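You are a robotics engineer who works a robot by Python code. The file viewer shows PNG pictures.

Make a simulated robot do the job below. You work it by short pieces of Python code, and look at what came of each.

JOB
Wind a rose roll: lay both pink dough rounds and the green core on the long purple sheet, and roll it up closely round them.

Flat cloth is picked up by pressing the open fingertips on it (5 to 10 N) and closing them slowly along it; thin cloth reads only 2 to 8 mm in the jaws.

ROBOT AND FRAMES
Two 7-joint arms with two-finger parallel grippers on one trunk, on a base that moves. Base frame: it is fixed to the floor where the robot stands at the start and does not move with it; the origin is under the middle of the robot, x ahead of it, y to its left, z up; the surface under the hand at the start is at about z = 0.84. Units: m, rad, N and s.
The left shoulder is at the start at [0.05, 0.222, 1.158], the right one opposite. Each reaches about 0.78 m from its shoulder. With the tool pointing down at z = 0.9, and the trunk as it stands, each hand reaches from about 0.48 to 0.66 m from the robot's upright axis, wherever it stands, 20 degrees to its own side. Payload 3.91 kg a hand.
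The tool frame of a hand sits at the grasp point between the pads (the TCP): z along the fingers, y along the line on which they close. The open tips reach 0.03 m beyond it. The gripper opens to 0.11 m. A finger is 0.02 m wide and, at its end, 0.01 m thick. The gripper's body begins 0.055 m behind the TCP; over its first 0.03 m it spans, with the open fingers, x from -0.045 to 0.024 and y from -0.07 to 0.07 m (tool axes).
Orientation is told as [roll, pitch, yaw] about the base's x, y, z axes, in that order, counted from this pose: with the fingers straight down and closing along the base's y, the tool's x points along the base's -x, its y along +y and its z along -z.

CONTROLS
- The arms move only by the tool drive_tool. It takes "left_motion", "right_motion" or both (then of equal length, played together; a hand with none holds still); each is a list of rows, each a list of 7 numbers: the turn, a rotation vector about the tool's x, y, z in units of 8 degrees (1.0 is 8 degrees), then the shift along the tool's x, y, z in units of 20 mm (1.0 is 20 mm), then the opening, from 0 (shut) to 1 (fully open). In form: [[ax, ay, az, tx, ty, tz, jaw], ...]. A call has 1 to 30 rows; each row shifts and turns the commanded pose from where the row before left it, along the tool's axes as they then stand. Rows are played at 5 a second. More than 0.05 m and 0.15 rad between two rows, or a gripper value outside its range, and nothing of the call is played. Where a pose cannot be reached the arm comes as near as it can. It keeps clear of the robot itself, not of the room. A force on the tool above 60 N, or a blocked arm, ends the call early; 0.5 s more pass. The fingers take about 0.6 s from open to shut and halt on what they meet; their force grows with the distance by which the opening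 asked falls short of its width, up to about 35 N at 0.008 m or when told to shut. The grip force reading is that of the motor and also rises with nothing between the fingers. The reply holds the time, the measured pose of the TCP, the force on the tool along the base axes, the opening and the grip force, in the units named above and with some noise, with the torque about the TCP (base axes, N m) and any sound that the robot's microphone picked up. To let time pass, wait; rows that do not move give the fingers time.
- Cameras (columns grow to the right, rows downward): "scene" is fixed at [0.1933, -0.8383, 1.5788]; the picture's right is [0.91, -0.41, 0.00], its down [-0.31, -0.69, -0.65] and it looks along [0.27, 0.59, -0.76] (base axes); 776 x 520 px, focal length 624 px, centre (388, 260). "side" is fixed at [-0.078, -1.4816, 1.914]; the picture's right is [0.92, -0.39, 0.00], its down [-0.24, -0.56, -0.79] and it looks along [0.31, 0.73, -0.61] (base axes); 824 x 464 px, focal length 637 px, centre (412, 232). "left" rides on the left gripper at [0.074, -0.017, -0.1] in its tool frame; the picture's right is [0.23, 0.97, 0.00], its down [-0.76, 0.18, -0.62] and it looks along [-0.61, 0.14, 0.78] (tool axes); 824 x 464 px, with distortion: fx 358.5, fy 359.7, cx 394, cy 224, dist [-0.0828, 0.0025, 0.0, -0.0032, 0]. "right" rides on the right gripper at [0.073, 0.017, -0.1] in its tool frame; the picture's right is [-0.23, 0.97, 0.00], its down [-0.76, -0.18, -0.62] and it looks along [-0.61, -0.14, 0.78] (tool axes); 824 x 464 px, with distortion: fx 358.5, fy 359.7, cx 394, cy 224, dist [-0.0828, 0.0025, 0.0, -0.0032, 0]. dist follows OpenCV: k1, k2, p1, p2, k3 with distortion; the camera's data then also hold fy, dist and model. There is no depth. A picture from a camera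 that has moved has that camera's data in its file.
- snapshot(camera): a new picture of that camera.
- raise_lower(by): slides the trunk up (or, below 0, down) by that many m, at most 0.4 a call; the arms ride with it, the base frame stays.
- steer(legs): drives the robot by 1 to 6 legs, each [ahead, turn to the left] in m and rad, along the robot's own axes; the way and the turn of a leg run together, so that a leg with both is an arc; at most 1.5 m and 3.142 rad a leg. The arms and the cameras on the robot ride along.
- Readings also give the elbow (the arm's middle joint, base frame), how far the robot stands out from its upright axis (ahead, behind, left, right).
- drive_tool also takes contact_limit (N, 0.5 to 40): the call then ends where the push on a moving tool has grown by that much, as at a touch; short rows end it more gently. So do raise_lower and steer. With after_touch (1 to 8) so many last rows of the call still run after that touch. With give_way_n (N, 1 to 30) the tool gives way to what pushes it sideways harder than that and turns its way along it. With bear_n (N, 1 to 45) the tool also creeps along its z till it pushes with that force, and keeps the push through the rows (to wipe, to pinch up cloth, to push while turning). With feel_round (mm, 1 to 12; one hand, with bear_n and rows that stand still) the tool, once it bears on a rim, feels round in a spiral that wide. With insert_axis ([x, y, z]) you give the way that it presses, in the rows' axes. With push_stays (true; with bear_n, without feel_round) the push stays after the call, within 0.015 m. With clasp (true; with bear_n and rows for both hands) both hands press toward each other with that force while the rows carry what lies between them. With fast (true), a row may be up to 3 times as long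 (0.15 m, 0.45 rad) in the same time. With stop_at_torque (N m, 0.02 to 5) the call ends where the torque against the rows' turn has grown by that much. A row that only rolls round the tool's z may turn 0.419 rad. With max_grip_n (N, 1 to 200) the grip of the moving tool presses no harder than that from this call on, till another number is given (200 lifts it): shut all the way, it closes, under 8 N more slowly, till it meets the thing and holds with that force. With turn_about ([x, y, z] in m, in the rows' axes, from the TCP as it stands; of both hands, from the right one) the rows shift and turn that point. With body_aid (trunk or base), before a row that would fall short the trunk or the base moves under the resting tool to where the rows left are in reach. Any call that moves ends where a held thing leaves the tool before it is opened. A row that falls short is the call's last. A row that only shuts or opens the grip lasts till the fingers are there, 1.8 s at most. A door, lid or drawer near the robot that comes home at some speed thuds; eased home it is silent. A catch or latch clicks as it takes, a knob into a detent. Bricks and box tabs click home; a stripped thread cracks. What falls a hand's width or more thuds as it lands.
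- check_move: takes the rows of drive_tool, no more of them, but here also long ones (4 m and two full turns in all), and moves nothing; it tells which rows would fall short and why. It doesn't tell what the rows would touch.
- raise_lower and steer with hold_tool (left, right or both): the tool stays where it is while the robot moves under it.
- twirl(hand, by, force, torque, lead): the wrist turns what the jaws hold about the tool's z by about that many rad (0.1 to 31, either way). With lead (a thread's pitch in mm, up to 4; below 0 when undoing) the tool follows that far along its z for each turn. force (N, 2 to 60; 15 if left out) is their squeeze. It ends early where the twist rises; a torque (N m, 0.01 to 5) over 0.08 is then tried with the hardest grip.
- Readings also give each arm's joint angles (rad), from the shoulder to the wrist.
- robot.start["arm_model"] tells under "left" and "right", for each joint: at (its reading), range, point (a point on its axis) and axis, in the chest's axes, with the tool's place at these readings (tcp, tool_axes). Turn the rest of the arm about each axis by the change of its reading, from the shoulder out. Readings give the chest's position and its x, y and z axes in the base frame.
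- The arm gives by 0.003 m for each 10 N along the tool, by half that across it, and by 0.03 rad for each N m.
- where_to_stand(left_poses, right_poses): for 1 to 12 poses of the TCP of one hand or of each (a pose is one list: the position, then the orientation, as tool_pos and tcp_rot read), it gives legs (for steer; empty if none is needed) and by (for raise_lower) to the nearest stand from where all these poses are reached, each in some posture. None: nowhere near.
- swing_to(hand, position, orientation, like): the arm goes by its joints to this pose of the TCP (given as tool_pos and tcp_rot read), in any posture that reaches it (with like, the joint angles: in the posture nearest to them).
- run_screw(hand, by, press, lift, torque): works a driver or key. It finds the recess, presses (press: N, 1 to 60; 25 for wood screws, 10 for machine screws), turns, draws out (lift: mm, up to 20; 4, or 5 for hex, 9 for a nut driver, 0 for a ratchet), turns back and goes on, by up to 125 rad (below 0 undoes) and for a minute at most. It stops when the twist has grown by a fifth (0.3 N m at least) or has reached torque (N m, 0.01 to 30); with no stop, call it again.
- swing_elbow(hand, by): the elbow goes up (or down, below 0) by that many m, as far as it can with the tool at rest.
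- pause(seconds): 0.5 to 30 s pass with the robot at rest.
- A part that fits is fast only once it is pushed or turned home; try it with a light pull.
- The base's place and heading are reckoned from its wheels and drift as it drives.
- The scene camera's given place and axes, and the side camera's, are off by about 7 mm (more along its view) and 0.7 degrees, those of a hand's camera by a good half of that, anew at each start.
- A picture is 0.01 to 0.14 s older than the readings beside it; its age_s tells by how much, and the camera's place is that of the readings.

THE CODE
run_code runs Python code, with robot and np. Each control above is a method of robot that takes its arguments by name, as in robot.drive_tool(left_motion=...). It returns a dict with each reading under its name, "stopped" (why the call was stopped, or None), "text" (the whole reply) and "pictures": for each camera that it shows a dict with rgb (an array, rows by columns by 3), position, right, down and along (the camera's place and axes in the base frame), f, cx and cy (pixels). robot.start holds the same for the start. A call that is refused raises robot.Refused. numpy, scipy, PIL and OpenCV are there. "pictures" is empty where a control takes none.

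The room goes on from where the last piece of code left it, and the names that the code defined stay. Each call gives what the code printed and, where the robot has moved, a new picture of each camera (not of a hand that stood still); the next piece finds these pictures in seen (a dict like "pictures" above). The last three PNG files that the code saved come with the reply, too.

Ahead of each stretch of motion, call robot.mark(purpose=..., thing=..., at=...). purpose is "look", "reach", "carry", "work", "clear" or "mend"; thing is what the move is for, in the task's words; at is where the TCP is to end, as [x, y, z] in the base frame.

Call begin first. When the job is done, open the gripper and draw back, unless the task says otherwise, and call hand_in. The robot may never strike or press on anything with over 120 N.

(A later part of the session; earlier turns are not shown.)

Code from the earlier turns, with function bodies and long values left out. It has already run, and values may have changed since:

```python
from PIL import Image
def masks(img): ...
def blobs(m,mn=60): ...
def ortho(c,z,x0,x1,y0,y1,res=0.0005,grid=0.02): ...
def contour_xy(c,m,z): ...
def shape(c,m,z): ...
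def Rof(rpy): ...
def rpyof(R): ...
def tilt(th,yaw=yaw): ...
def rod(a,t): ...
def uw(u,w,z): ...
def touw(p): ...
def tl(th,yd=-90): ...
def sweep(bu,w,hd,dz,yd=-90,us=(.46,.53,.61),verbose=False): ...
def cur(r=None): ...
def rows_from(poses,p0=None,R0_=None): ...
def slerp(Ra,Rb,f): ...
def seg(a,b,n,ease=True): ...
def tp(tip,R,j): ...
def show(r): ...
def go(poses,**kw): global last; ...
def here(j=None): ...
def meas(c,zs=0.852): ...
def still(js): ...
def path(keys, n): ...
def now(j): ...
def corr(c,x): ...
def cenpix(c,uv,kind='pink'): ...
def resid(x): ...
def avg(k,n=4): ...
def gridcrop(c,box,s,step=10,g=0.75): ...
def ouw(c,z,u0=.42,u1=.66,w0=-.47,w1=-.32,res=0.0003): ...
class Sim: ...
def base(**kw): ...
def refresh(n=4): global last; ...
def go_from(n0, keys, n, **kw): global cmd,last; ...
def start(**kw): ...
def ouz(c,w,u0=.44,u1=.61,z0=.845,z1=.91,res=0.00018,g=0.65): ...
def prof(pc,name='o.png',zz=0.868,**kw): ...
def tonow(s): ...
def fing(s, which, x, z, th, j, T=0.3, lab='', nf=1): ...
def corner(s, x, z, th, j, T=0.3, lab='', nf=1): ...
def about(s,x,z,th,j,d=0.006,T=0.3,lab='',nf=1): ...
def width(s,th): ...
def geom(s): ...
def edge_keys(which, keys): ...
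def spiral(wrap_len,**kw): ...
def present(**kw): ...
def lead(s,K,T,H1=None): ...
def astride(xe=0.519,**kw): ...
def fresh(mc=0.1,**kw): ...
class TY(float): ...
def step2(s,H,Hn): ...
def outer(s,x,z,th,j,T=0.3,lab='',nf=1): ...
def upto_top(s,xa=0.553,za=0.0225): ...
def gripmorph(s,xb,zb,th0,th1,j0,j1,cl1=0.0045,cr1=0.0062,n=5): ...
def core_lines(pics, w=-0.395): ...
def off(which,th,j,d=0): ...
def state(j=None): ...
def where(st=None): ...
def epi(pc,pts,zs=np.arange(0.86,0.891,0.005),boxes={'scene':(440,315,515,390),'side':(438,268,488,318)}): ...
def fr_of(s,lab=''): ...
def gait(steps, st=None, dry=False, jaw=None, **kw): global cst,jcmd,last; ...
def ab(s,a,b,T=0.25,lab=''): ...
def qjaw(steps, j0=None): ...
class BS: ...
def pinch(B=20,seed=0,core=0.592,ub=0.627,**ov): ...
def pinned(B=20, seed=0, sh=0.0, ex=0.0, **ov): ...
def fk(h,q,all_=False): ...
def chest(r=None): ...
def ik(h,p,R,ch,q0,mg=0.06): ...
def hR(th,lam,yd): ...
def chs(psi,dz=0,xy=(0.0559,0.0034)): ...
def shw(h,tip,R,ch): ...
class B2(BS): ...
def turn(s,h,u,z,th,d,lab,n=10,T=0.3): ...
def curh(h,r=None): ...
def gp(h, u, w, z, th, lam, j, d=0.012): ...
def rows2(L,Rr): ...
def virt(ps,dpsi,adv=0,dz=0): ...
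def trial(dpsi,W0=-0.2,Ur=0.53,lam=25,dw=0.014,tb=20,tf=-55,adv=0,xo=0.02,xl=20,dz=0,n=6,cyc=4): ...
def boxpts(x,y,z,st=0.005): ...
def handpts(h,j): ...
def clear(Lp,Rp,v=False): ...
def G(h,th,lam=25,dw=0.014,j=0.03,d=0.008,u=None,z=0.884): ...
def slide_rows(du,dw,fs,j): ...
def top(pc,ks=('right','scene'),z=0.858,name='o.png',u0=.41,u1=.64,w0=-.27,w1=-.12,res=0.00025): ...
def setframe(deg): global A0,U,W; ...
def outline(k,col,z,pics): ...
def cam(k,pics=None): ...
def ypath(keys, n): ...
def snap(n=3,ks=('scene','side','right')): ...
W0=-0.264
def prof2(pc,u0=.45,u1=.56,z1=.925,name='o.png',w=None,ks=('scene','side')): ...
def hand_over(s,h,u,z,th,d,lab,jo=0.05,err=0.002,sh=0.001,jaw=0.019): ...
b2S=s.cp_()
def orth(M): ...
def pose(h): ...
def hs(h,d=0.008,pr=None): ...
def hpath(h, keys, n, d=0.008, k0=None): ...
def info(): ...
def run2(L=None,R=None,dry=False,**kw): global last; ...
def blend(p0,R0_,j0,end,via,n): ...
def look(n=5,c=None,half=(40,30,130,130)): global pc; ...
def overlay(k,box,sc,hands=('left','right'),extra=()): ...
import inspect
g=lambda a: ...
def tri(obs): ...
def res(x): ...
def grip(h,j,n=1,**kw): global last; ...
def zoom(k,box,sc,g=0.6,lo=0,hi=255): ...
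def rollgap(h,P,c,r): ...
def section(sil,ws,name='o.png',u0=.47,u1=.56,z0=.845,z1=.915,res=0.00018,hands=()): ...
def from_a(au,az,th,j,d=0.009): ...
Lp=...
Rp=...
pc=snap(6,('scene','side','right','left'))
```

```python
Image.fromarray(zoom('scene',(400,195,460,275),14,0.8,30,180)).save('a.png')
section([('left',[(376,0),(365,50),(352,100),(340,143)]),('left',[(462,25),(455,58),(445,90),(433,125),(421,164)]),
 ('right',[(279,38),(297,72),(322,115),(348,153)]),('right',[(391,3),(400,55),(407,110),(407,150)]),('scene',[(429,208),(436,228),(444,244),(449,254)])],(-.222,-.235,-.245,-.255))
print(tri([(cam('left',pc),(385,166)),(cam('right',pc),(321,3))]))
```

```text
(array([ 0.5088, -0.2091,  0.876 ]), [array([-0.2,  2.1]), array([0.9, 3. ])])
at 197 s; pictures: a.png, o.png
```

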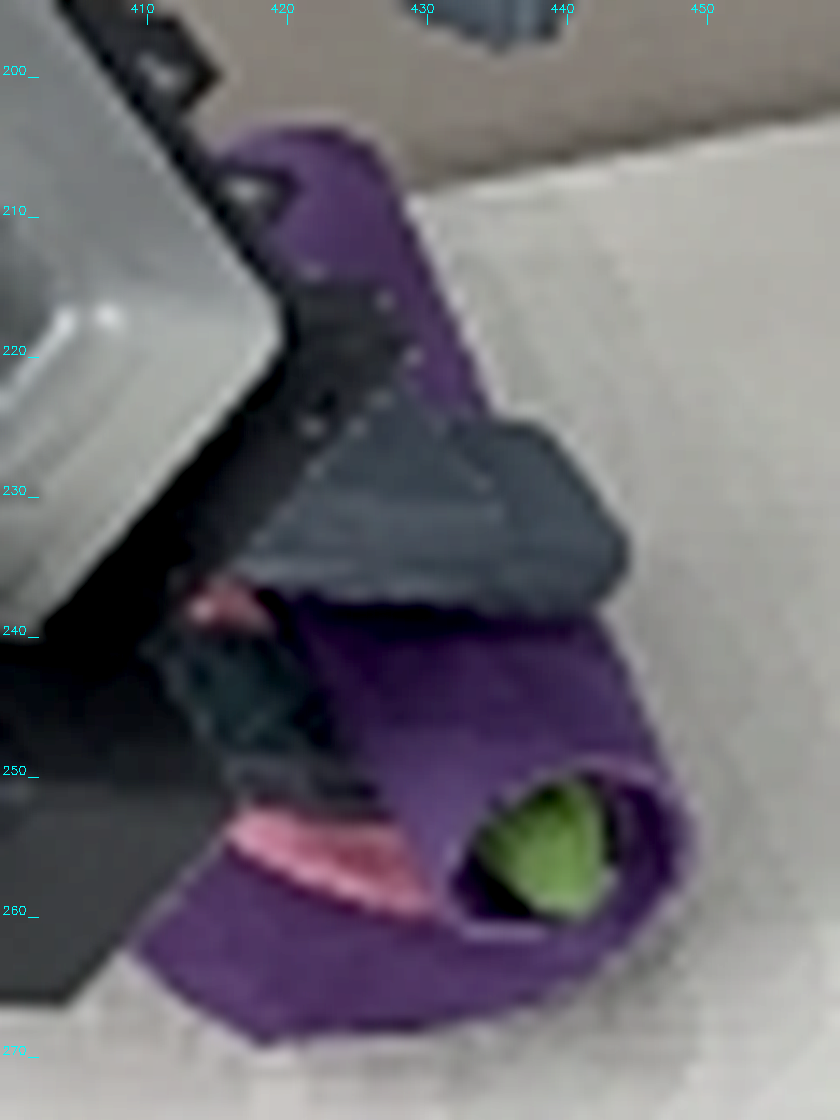

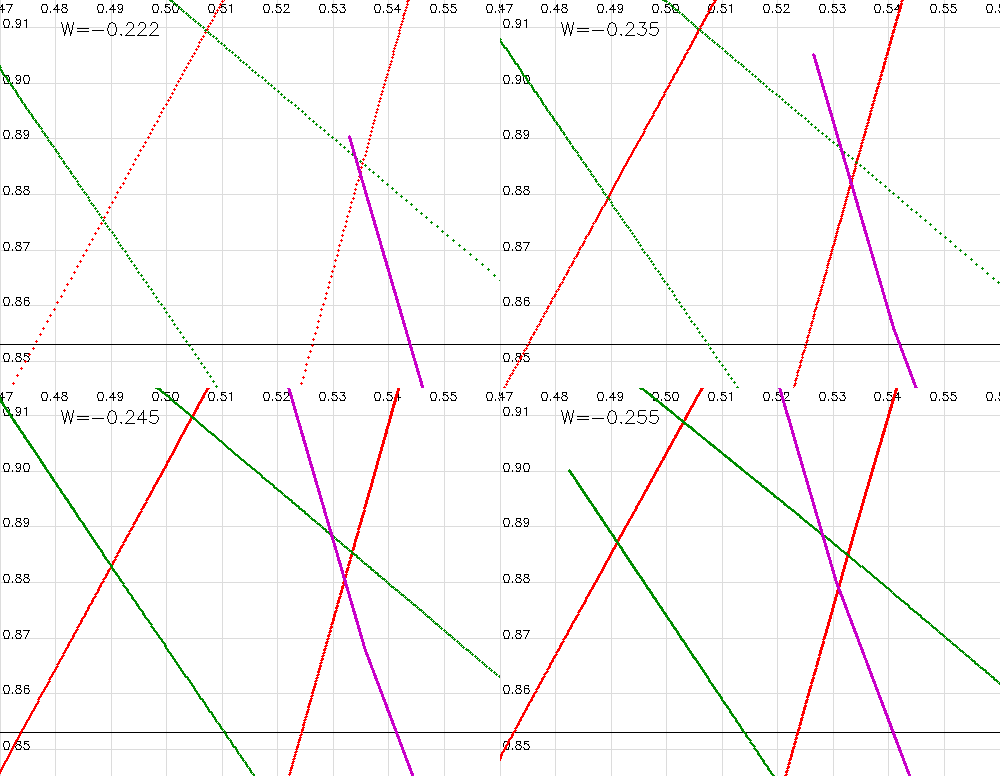

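```python
import dis
for nm in ('b2G','b24','b25','b2S','s'):
    q=globals()[nm];print(nm,type(q).__name__,q.B,len(q.frames),[f[-1] for f in q.frames],q.wind().round(0),q.hs.round(4).tolist() if hasattr(q,'hs') else None)
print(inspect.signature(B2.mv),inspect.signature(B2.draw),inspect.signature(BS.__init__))
print({k:(np.round(v.min(),5),np.round(v.max(),5)) for k,v in b2S.P.items()},b2S.dt,b2S.N,[len(i) for i in b2S.idx],b2S.L[:3] if np.ndim(b2S.L) else b2S.L)
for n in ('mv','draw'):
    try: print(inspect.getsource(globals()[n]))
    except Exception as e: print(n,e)
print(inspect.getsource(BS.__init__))
```

```text
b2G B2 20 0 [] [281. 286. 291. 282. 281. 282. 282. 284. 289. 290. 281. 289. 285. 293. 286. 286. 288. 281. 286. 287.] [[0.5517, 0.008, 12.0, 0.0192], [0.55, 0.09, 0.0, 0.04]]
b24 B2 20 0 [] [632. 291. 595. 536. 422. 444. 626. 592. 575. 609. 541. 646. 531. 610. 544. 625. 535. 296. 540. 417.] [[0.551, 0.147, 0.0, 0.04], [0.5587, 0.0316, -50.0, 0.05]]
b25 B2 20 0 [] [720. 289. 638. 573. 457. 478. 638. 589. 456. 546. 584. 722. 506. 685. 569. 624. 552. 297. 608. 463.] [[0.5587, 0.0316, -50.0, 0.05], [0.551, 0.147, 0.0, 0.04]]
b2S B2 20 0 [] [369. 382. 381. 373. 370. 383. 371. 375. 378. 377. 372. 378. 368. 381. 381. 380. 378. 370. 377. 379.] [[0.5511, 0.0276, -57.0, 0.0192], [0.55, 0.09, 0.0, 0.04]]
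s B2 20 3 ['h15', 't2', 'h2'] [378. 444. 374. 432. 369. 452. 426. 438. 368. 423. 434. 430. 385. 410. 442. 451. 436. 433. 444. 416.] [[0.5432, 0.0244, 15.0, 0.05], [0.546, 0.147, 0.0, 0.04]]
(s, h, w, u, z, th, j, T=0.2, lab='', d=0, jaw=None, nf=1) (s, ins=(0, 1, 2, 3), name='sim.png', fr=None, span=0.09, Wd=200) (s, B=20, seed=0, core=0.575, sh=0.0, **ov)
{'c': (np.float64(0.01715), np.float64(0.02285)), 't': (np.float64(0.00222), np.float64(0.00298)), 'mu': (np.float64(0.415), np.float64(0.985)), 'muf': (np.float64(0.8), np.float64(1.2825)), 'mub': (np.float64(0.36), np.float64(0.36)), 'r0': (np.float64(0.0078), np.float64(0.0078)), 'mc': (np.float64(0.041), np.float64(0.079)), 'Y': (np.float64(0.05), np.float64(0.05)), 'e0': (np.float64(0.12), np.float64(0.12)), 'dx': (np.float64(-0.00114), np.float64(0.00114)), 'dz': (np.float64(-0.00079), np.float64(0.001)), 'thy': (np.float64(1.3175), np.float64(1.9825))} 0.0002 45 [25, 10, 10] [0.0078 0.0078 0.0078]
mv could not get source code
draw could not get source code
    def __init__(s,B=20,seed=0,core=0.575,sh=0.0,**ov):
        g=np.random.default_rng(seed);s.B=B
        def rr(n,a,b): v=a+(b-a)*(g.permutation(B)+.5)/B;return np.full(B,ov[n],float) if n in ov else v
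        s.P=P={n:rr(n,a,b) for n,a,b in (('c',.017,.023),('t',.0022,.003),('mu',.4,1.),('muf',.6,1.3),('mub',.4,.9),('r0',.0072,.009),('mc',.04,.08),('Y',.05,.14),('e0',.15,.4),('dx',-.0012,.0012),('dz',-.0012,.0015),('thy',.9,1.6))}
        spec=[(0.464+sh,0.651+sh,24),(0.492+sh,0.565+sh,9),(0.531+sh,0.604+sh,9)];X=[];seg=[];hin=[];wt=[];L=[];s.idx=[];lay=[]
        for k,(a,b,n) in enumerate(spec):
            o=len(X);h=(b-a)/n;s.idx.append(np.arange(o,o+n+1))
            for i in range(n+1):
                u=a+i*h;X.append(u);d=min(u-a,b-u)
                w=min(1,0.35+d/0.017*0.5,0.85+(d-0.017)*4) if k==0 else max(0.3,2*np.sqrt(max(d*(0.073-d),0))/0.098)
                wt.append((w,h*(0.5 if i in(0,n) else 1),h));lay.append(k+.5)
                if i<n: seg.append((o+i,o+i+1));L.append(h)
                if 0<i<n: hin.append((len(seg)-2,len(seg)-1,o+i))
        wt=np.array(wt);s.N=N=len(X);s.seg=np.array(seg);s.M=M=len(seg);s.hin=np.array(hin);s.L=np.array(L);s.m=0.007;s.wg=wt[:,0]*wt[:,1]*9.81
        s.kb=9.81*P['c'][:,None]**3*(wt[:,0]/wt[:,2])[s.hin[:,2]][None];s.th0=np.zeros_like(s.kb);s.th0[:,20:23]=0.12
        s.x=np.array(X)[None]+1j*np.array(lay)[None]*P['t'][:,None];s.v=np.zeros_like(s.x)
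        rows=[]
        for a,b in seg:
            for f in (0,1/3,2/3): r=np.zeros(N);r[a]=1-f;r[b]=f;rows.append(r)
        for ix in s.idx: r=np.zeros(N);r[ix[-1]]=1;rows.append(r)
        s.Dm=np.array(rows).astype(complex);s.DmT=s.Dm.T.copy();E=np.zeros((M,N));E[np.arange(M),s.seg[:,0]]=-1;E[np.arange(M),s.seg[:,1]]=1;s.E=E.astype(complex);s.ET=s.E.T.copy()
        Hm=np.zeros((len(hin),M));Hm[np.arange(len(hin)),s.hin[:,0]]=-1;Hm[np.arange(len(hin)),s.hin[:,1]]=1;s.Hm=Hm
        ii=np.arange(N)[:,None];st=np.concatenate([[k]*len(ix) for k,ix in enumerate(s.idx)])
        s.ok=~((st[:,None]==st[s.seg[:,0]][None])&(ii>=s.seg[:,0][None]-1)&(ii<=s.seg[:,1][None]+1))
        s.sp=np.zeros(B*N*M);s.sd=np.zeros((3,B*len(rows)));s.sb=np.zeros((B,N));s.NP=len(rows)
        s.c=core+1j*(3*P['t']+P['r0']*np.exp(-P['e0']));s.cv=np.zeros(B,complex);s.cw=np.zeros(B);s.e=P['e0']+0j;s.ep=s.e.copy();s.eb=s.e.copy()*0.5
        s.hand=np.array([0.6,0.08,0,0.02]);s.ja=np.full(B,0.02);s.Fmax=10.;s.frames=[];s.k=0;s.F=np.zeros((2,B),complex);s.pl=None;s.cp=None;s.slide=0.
at 197 s; pictures: none, as the robot has not moved
```

```python
wL=-0.2435
Lp=hpath('left',[(0.5,0.5165,-0.228,0.897,18,25,0.0517),(1,0.5135,wL,0.8835,18,22,0.048)],6,d=0,k0=np.r_[hs('left',0)[:5],0.054])
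Lp=[(p,R,j) for (p,R,_),j in zip(Lp,[0.054]*3+[0.048]*3)]
Lc=hpath('left',[(4,0.513,wL,0.8815,18,22,None),(8,0.5092,wL,0.8725,18,22,None)],8,d=0,k0=np.array([0.5135,wL,0.8835,18,22,0.048]))
Lc=[(p,R,j) for (p,R,_),j in zip(Lc,[0.044,0.040,0.036,0.032,0.028,0.0245,0.0245,0.0245])]
run2(L=Lp+Lc,dry=True)
robot.mark(purpose='reach',thing='purple sheet',at=[float(x) for x in Lc[-1][0]])
run2(L=Lp,contact_limit=5,max_grip_n=3)
look(c=uw(0.51,W0+0.01,0.882))
```

```text
closest 13 [(0.0128, 'L fingers', 'R fingers'), (0.027, 'L body', 'R body')] end [(0.0128, 'L fingers', 'R fingers'), (0.027, 'L body', 'R body')] lowest body/finger L [0.9144 0.8621] R [0.8737 0.8637]
largest step [np.float64(1.1)] [np.float64(0.008)]
every row is in reach
left tip [ 0.5131 -0.244   0.8837] tilt 17.6 lean 21.9 yaw 0.0 j 0.0476 g 0.0 F [ 0.21 -0.19 -0.4 ] dread [ 0.0015 -0.0009 -0.001 ]
     {'B': [0.4818, 0.8936], 'b': [0.4904, 0.8909], 'a': [0.5358, 0.8765], 'A': [0.5444, 0.8737]} q [1.62, -0.15, -1.86, 0.73, -0.85, 1.23, -0.55]
right tip [ 0.517  -0.275   0.8807] tilt -51.7 lean 11.7 yaw 0.0 j 0.0212 g 1.6 F [ 0.3  -0.09 -1.  ] dread [0.0003 0.0007 0.0015]
     {'B': [0.5048, 0.8653], 'b': [0.5104, 0.8724], 'a': [0.5236, 0.889], 'A': [0.5292, 0.8961]} q [1.36, 1.11, -1.67, 2.1, -2.52, 0.66, -0.46]
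t 199.3 None
at 199 s; pictures: scene, left, side, z.png, o.png
```

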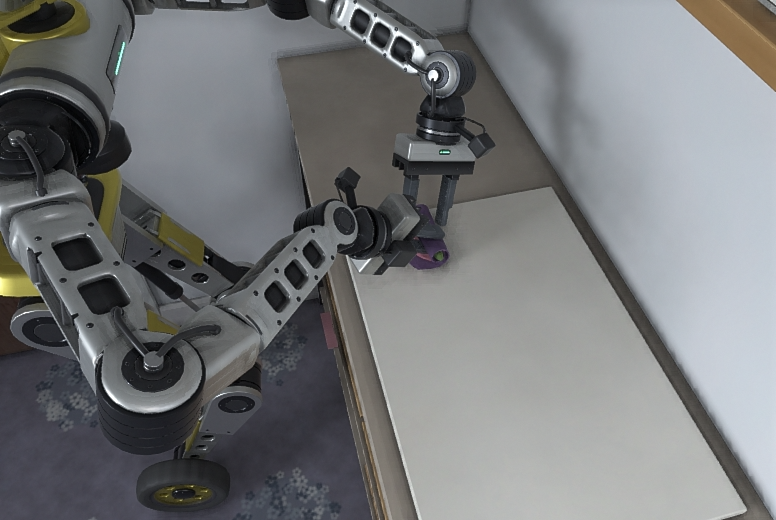

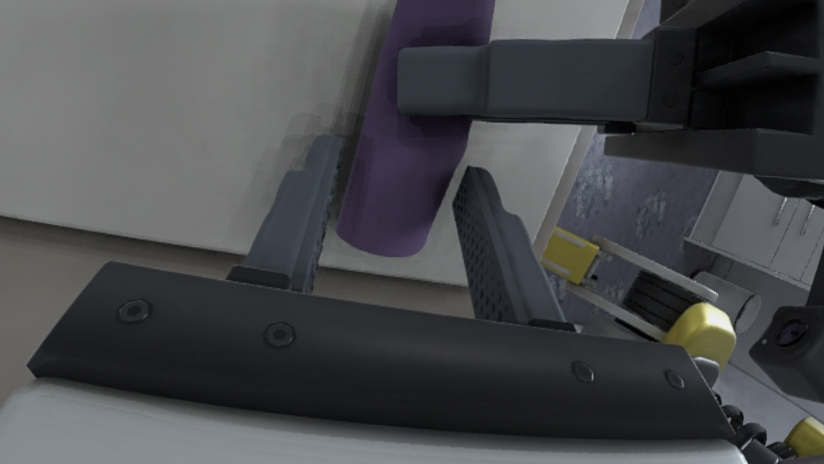

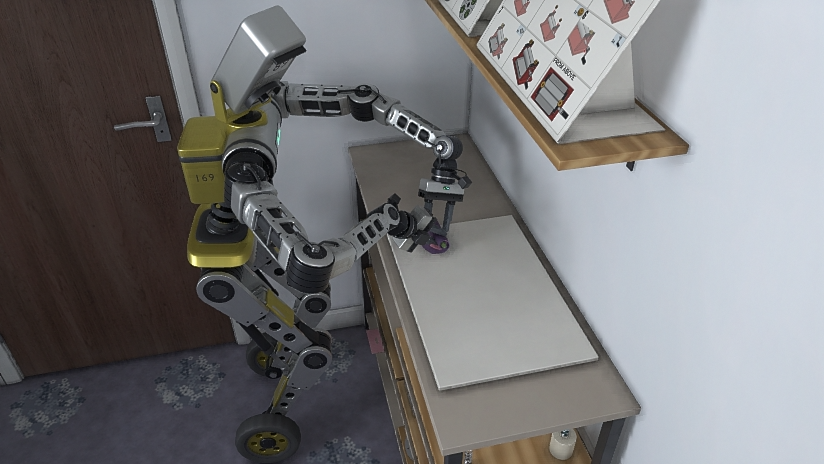

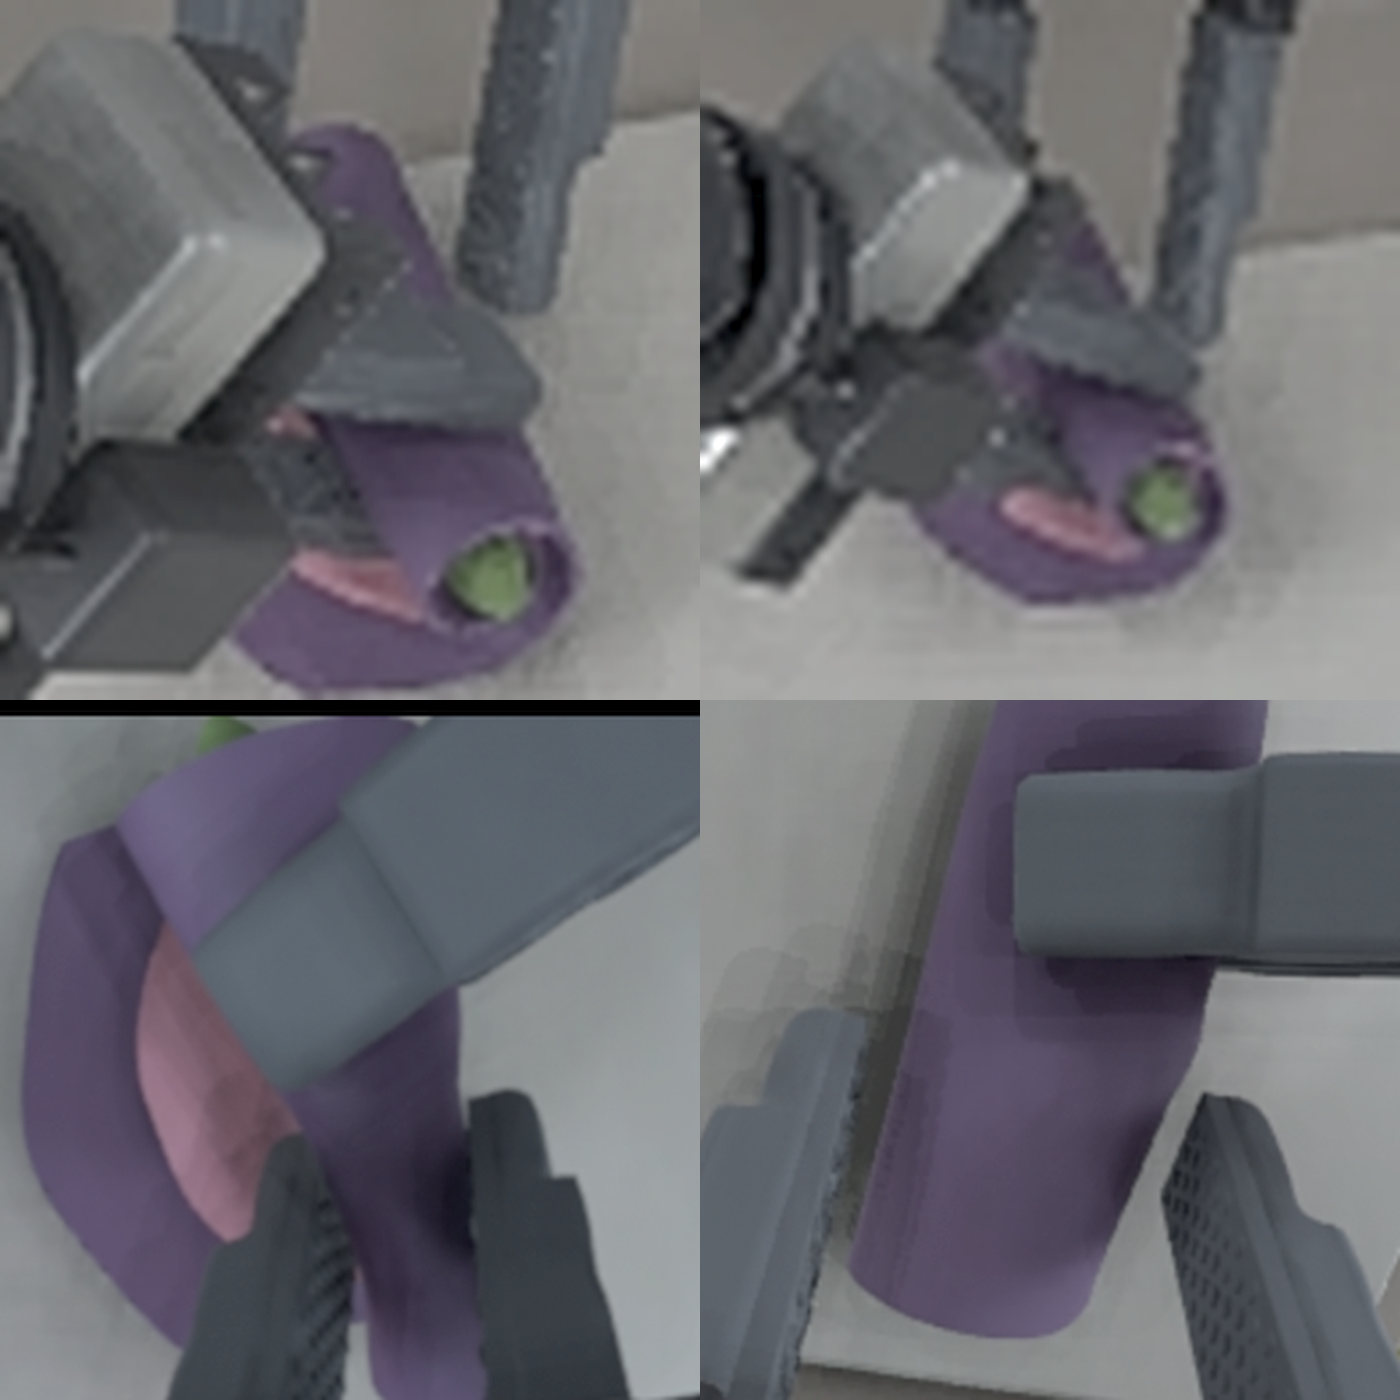

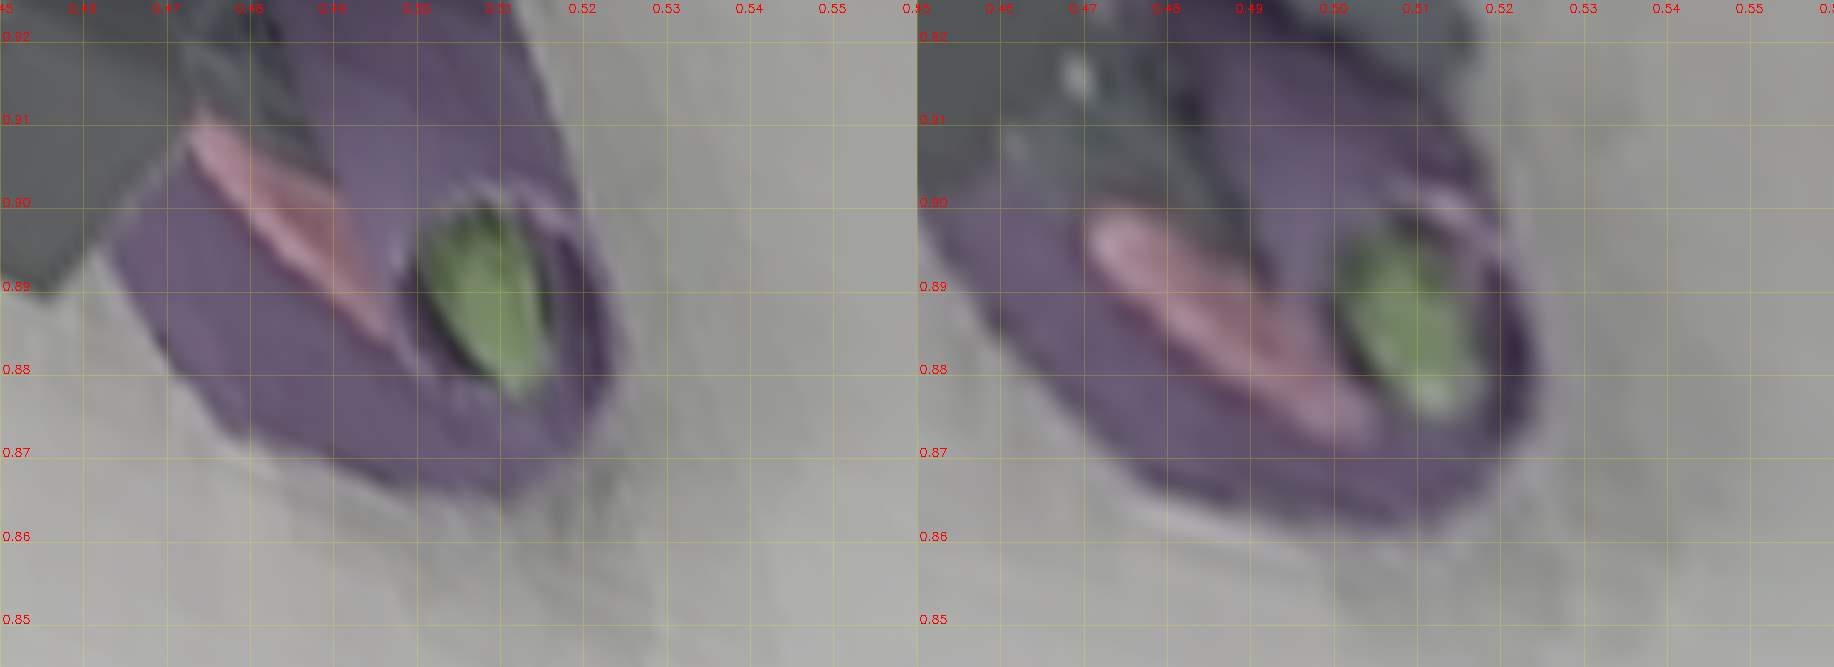

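```python
Lc=hpath('left',[(5,0.5135,wL,0.8815,18,22,None),(10,0.5095,wL,0.8725,18,22,None)],10,d=0)
Lc=[(p,R,j) for (p,R,_),j in zip(Lc,[0.044,0.040,0.036,0.0325,0.029,0.0255,0.0255,0.0255,0.0255,0.0255])]
run2(L=Lc+[Lc[-1]])
look(c=uw(0.51,W0+0.01,0.882))
```

```text
left tip [ 0.5144 -0.2412  0.8804] tilt 18.1 lean 21.7 yaw 0.1 j 0.0255 g 1.3 F [-0.4   0.08  0.6 ] dread [ 0.0003 -0.0013 -0.0014]
     {'B': [0.4937, 0.8871], 'b': [0.5022, 0.8843], 'a': [0.5265, 0.8764], 'A': [0.535, 0.8736]} q [1.61, -0.15, -1.86, 0.71, -0.85, 1.24, -0.56]
right tip [ 0.5171 -0.2755  0.8822] tilt -51.7 lean 11.8 yaw 0.0 j 0.0212 g 2.7 F [ 0.25 -1.09 -0.8 ] dread [-0.0012  0.0001 -0.0017]
     {'B': [0.505, 0.8668], 'b': [0.5105, 0.8739], 'a': [0.5237, 0.8905], 'A': [0.5293, 0.8976]} q [1.36, 1.1, -1.67, 2.1, -2.53, 0.66, -0.46]
t 202.1 stopped in row 9 (left hand): the held thing left the tool; the commanded pose is now the measured one
at 202 s; pictures: scene, left, side, z.png, o.png
```

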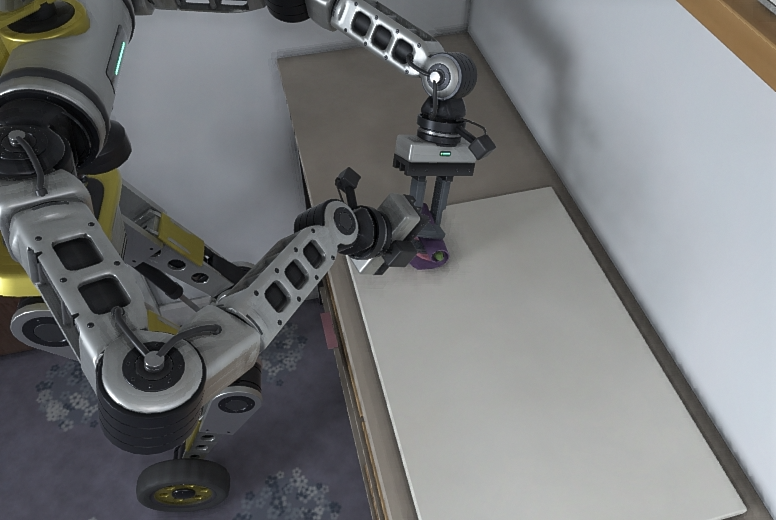

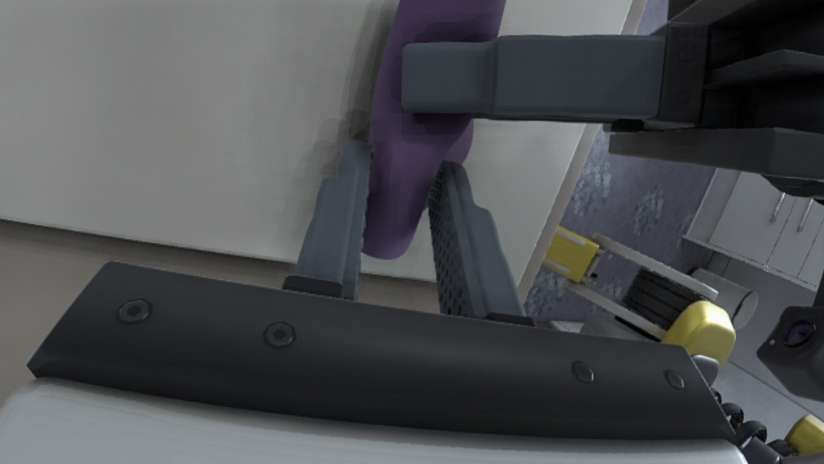

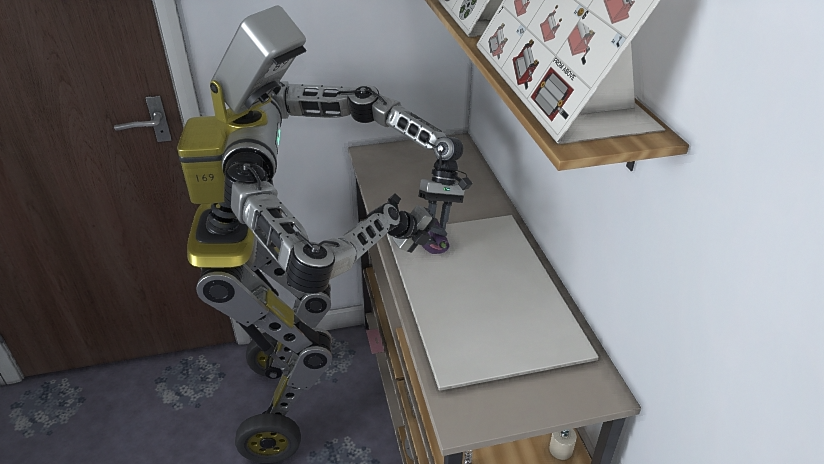

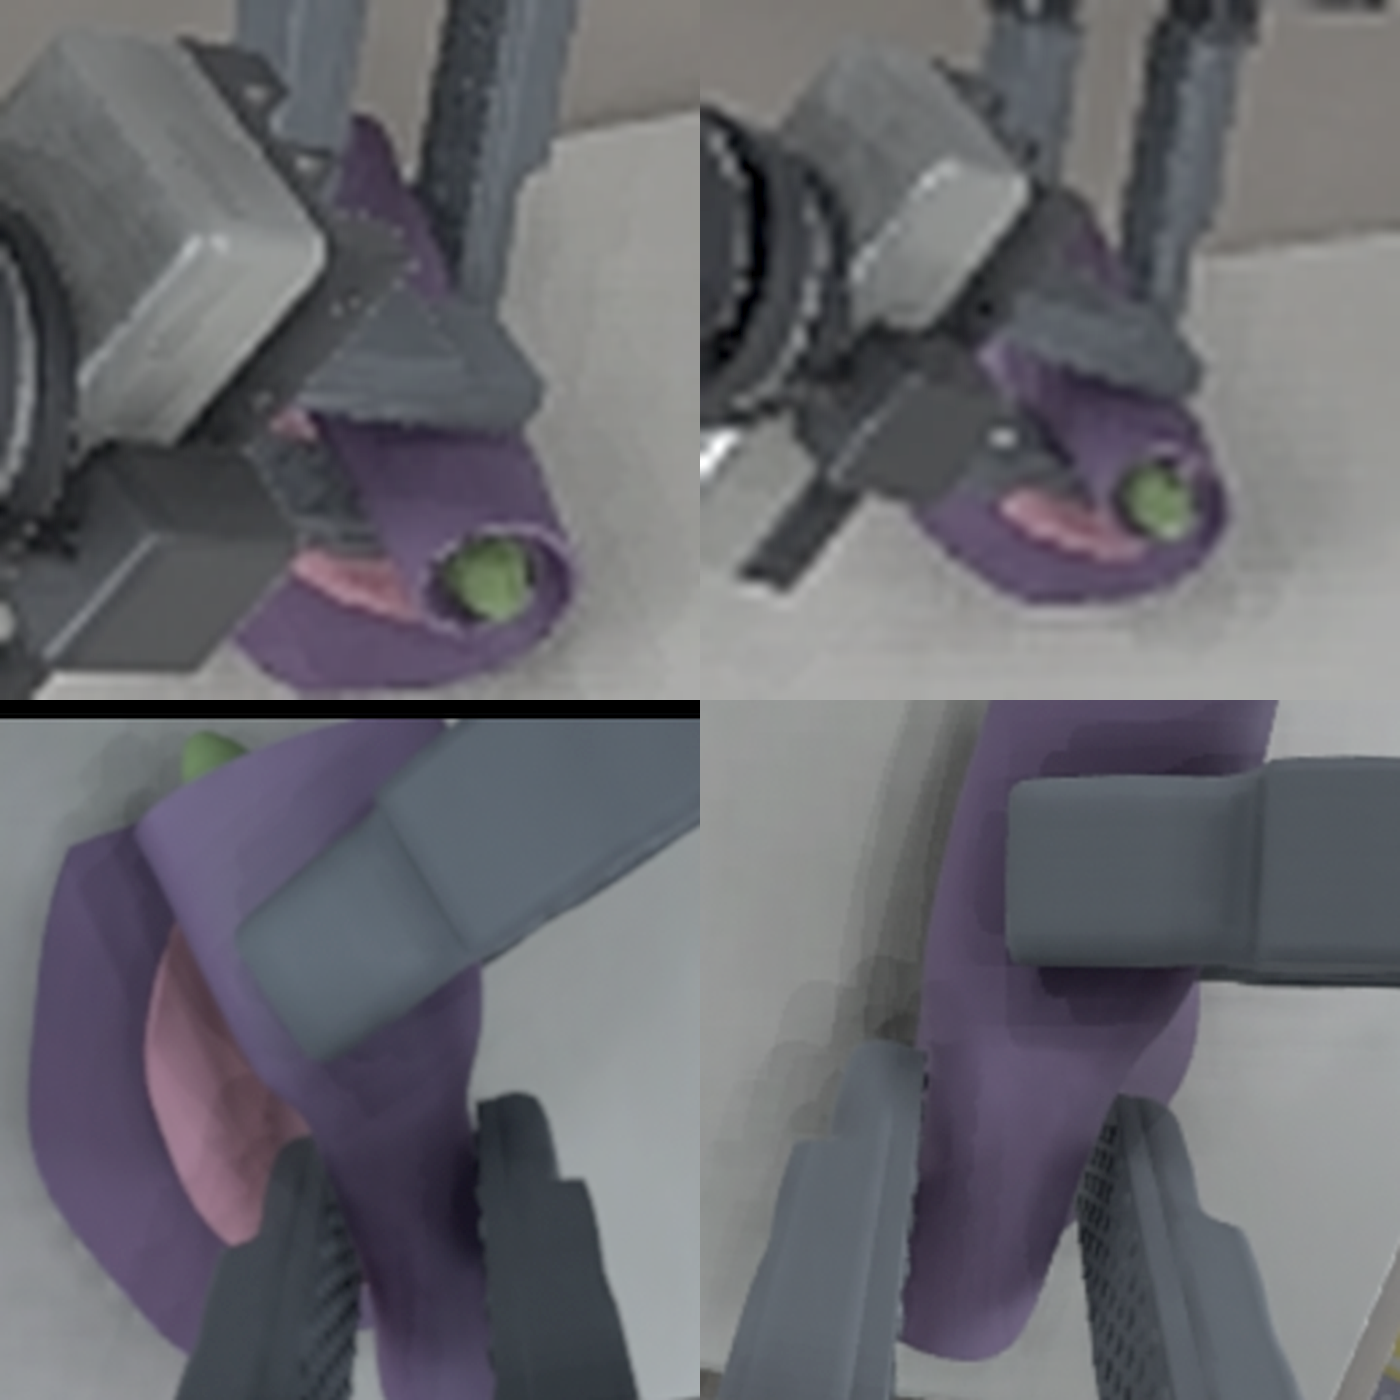

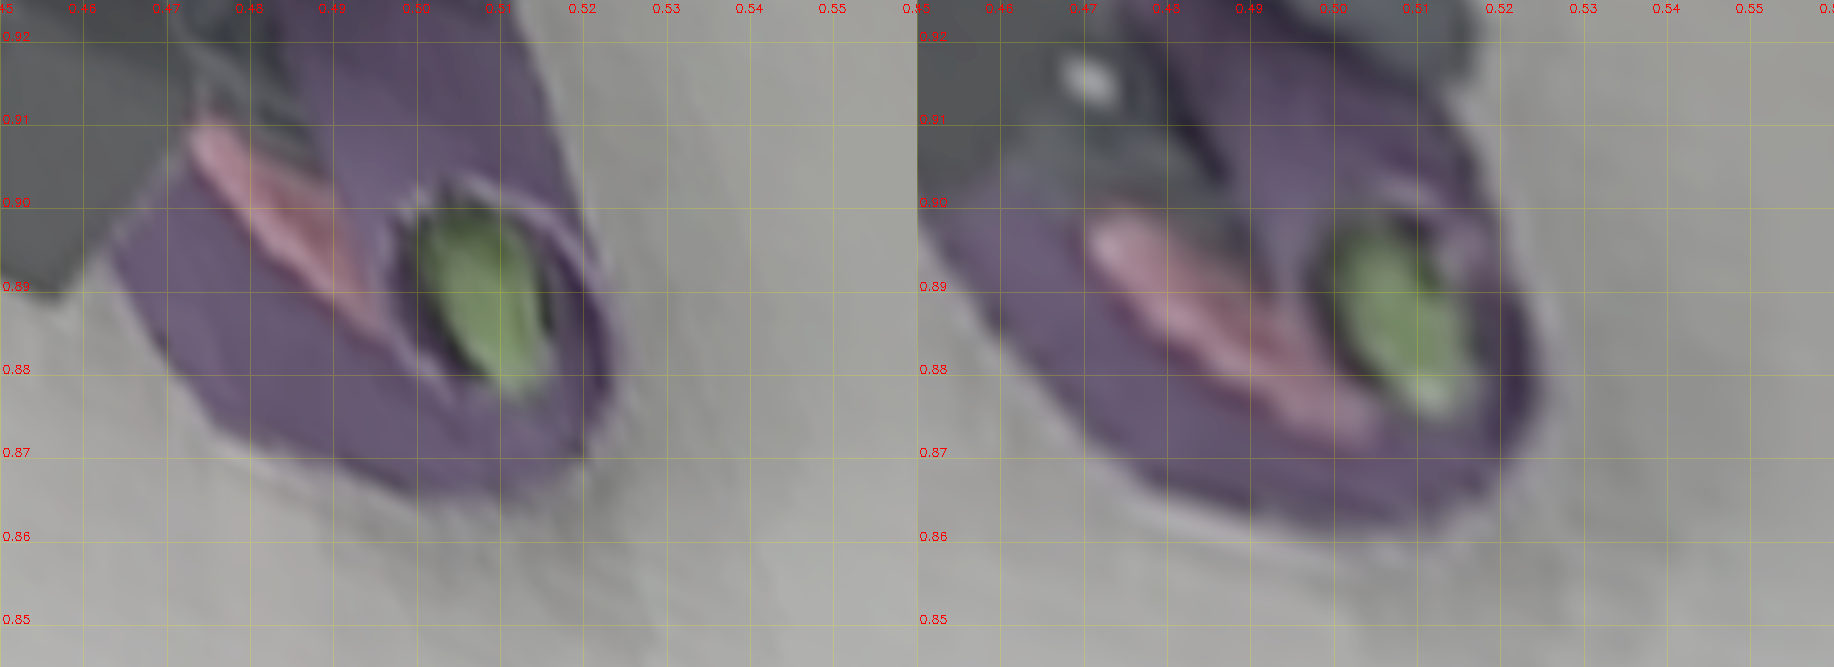

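```python
Lc=hpath('left',[(1,None,None,None,None,None,None),(6,0.5098,wL,0.8705,18,22,None)],6,d=0)
Lc=[(p,R,0.0315) for p,R,_ in Lc]
robot.mark(purpose='mend',thing='purple sheet',at=[float(x) for x in Lc[-1][0]])
run2(L=Lc)
look(c=uw(0.51,W0+0.01,0.882))
```

```text
left tip [ 0.5092 -0.2423  0.8699] tilt 18.1 lean 21.6 yaw 0.1 j 0.0317 g 0.6 F [0.19 0.31 0.8 ] dread [-0.0009 -0.0013 -0.0009]
     {'B': [0.4855, 0.8776], 'b': [0.4941, 0.8748], 'a': [0.5242, 0.865], 'A': [0.5328, 0.8622]} q [1.59, -0.15, -1.86, 0.73, -0.86, 1.22, -0.55]
right tip [ 0.517  -0.2755  0.8821] tilt -51.7 lean 11.8 yaw 0.0 j 0.0211 g 1.9 F [-0.26 -0.91 -0.7 ] dread [-0.0012  0.0001 -0.0017]
     {'B': [0.5049, 0.8667], 'b': [0.5105, 0.8738], 'a': [0.5236, 0.8904], 'A': [0.5291, 0.8974]} q [1.36, 1.1, -1.67, 2.1, -2.52, 0.66, -0.46]
t 203.6 None
at 204 s; pictures: scene, left, side, z.png, o.png
```

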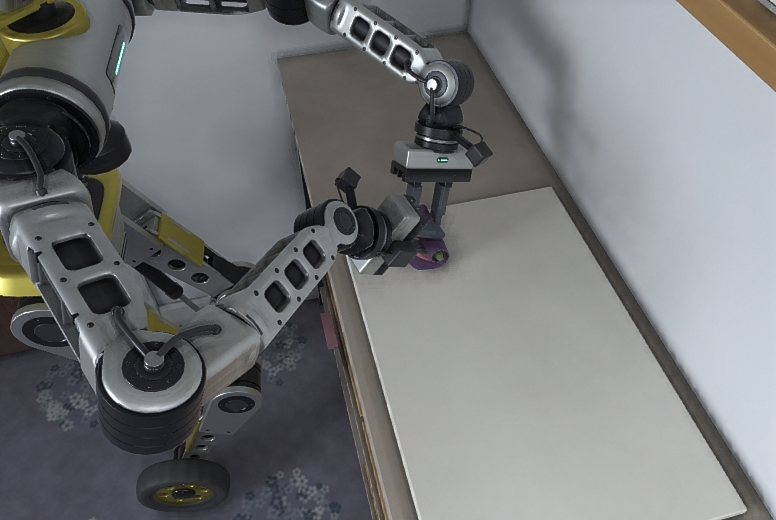

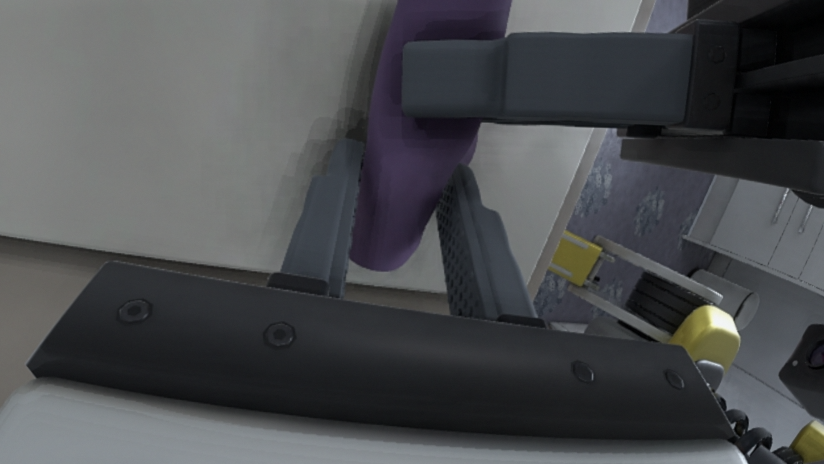

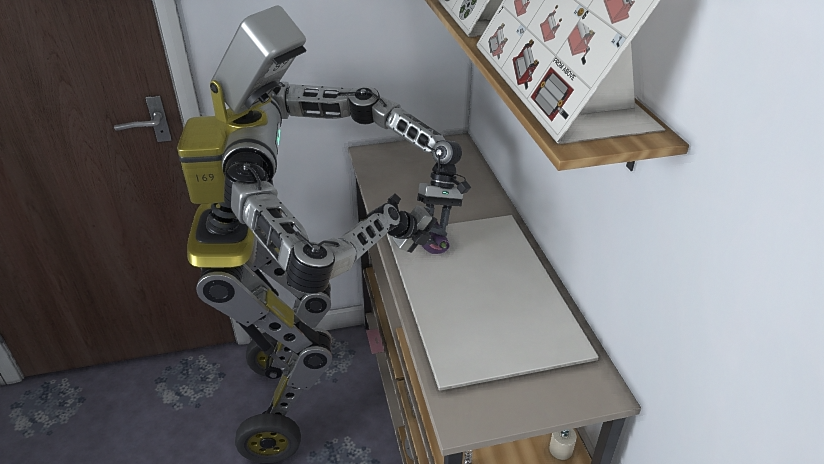

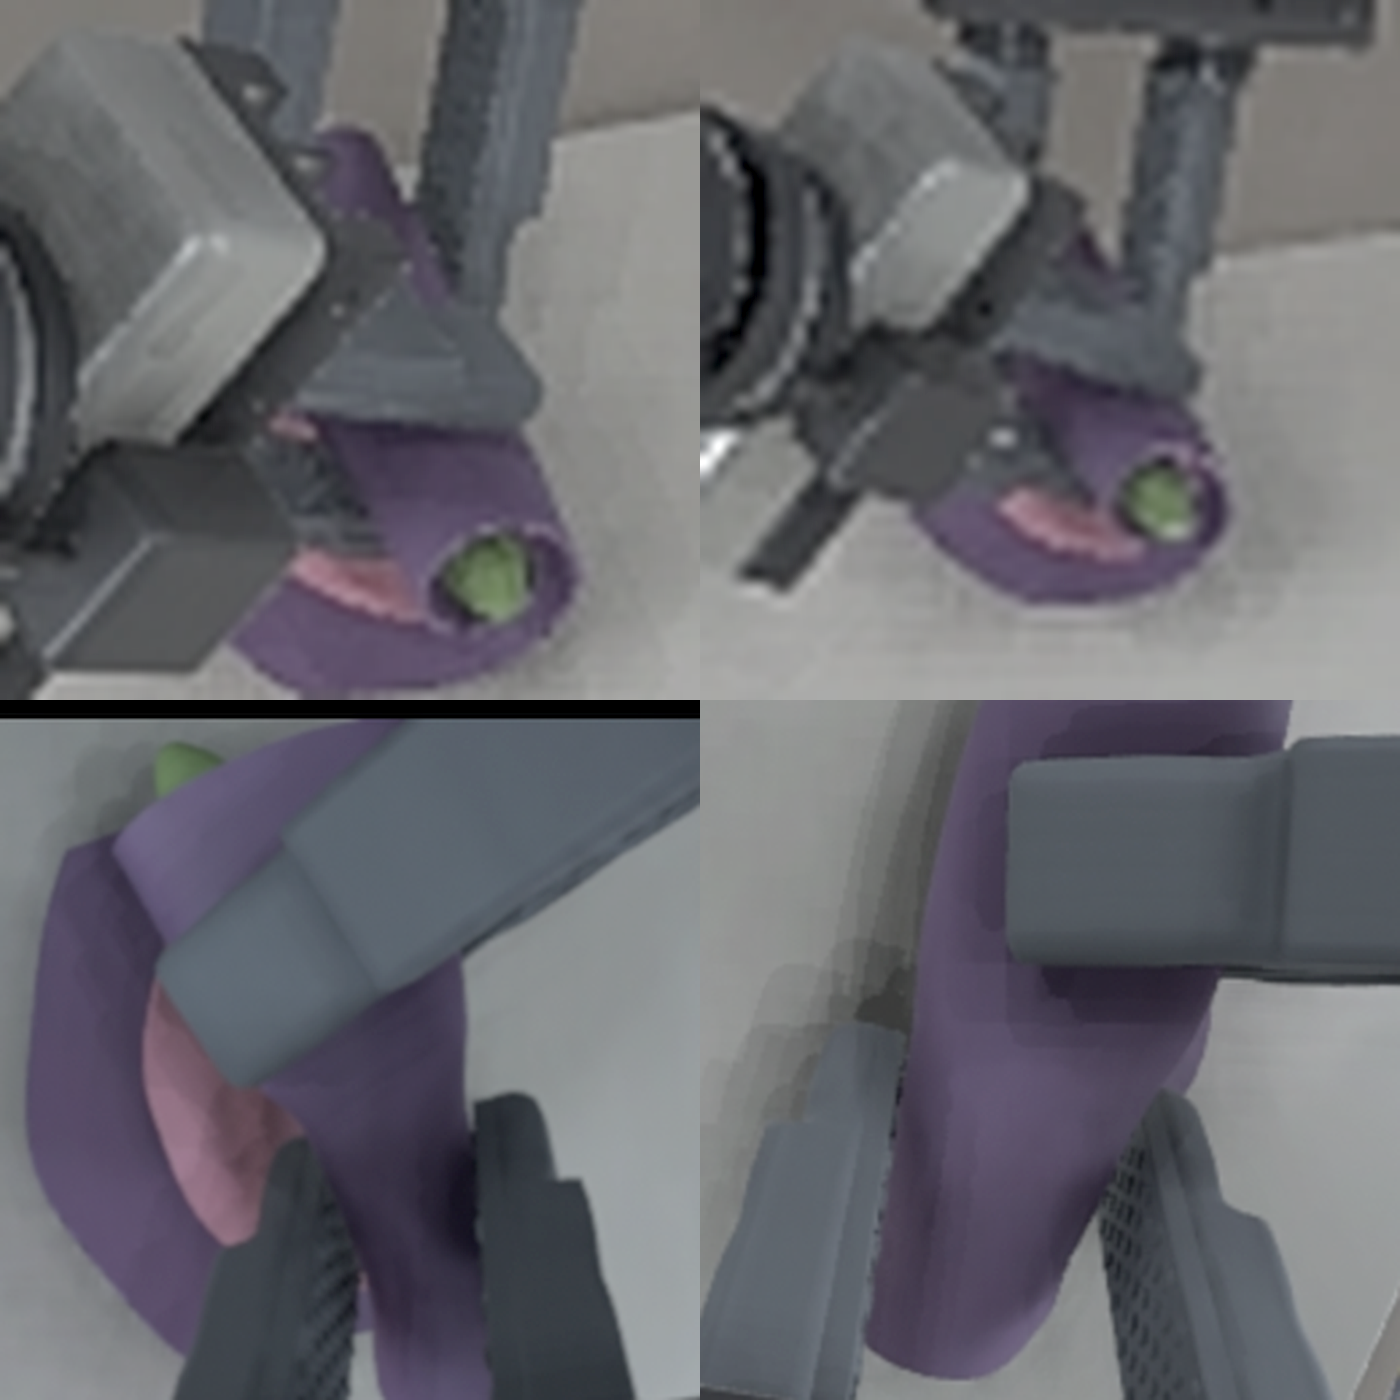

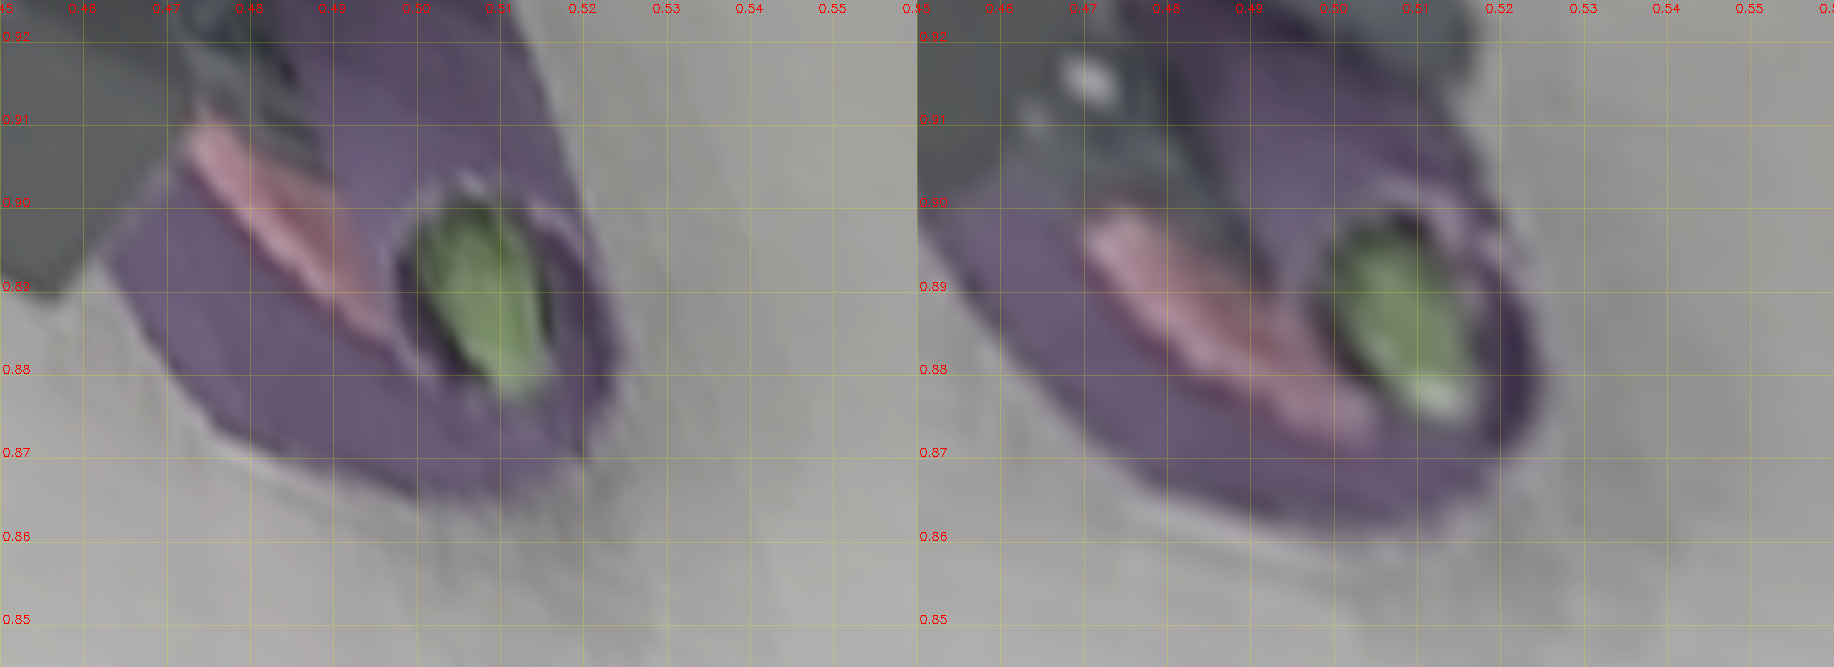

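```python
robot.mark(purpose='reach',thing='purple sheet',at=[float(x) for x in pose('left')[0]])
grip('left',0.0235,3,max_grip_n=3)
look(c=uw(0.51,W0+0.01,0.882))
```

```text
left tip [ 0.5075 -0.2441  0.8703] tilt 18.0 lean 22.2 yaw 0.0 j 0.0224 g 2.5 F [0.18 0.57 0.44] dread [ 0.0019 -0.0005 -0.0001]
     {'B': [0.4883, 0.8766], 'b': [0.4969, 0.8738], 'a': [0.5182, 0.8668], 'A': [0.5268, 0.8641]} q [1.59, -0.14, -1.86, 0.75, -0.86, 1.2, -0.54]
right tip [ 0.5171 -0.2756  0.8822] tilt -51.7 lean 11.8 yaw 0.0 j 0.0212 g 2.5 F [ 0.3  -0.23 -0.59] dread [-0.0012  0.0001 -0.0017]
     {'B': [0.5049, 0.8669], 'b': [0.5105, 0.8739], 'a': [0.5236, 0.8906], 'A': [0.5292, 0.8976]} q [1.36, 1.1, -1.67, 2.1, -2.53, 0.66, -0.46]
t 205.8 None
at 206 s; pictures: scene, left, side, z.png, o.png
```

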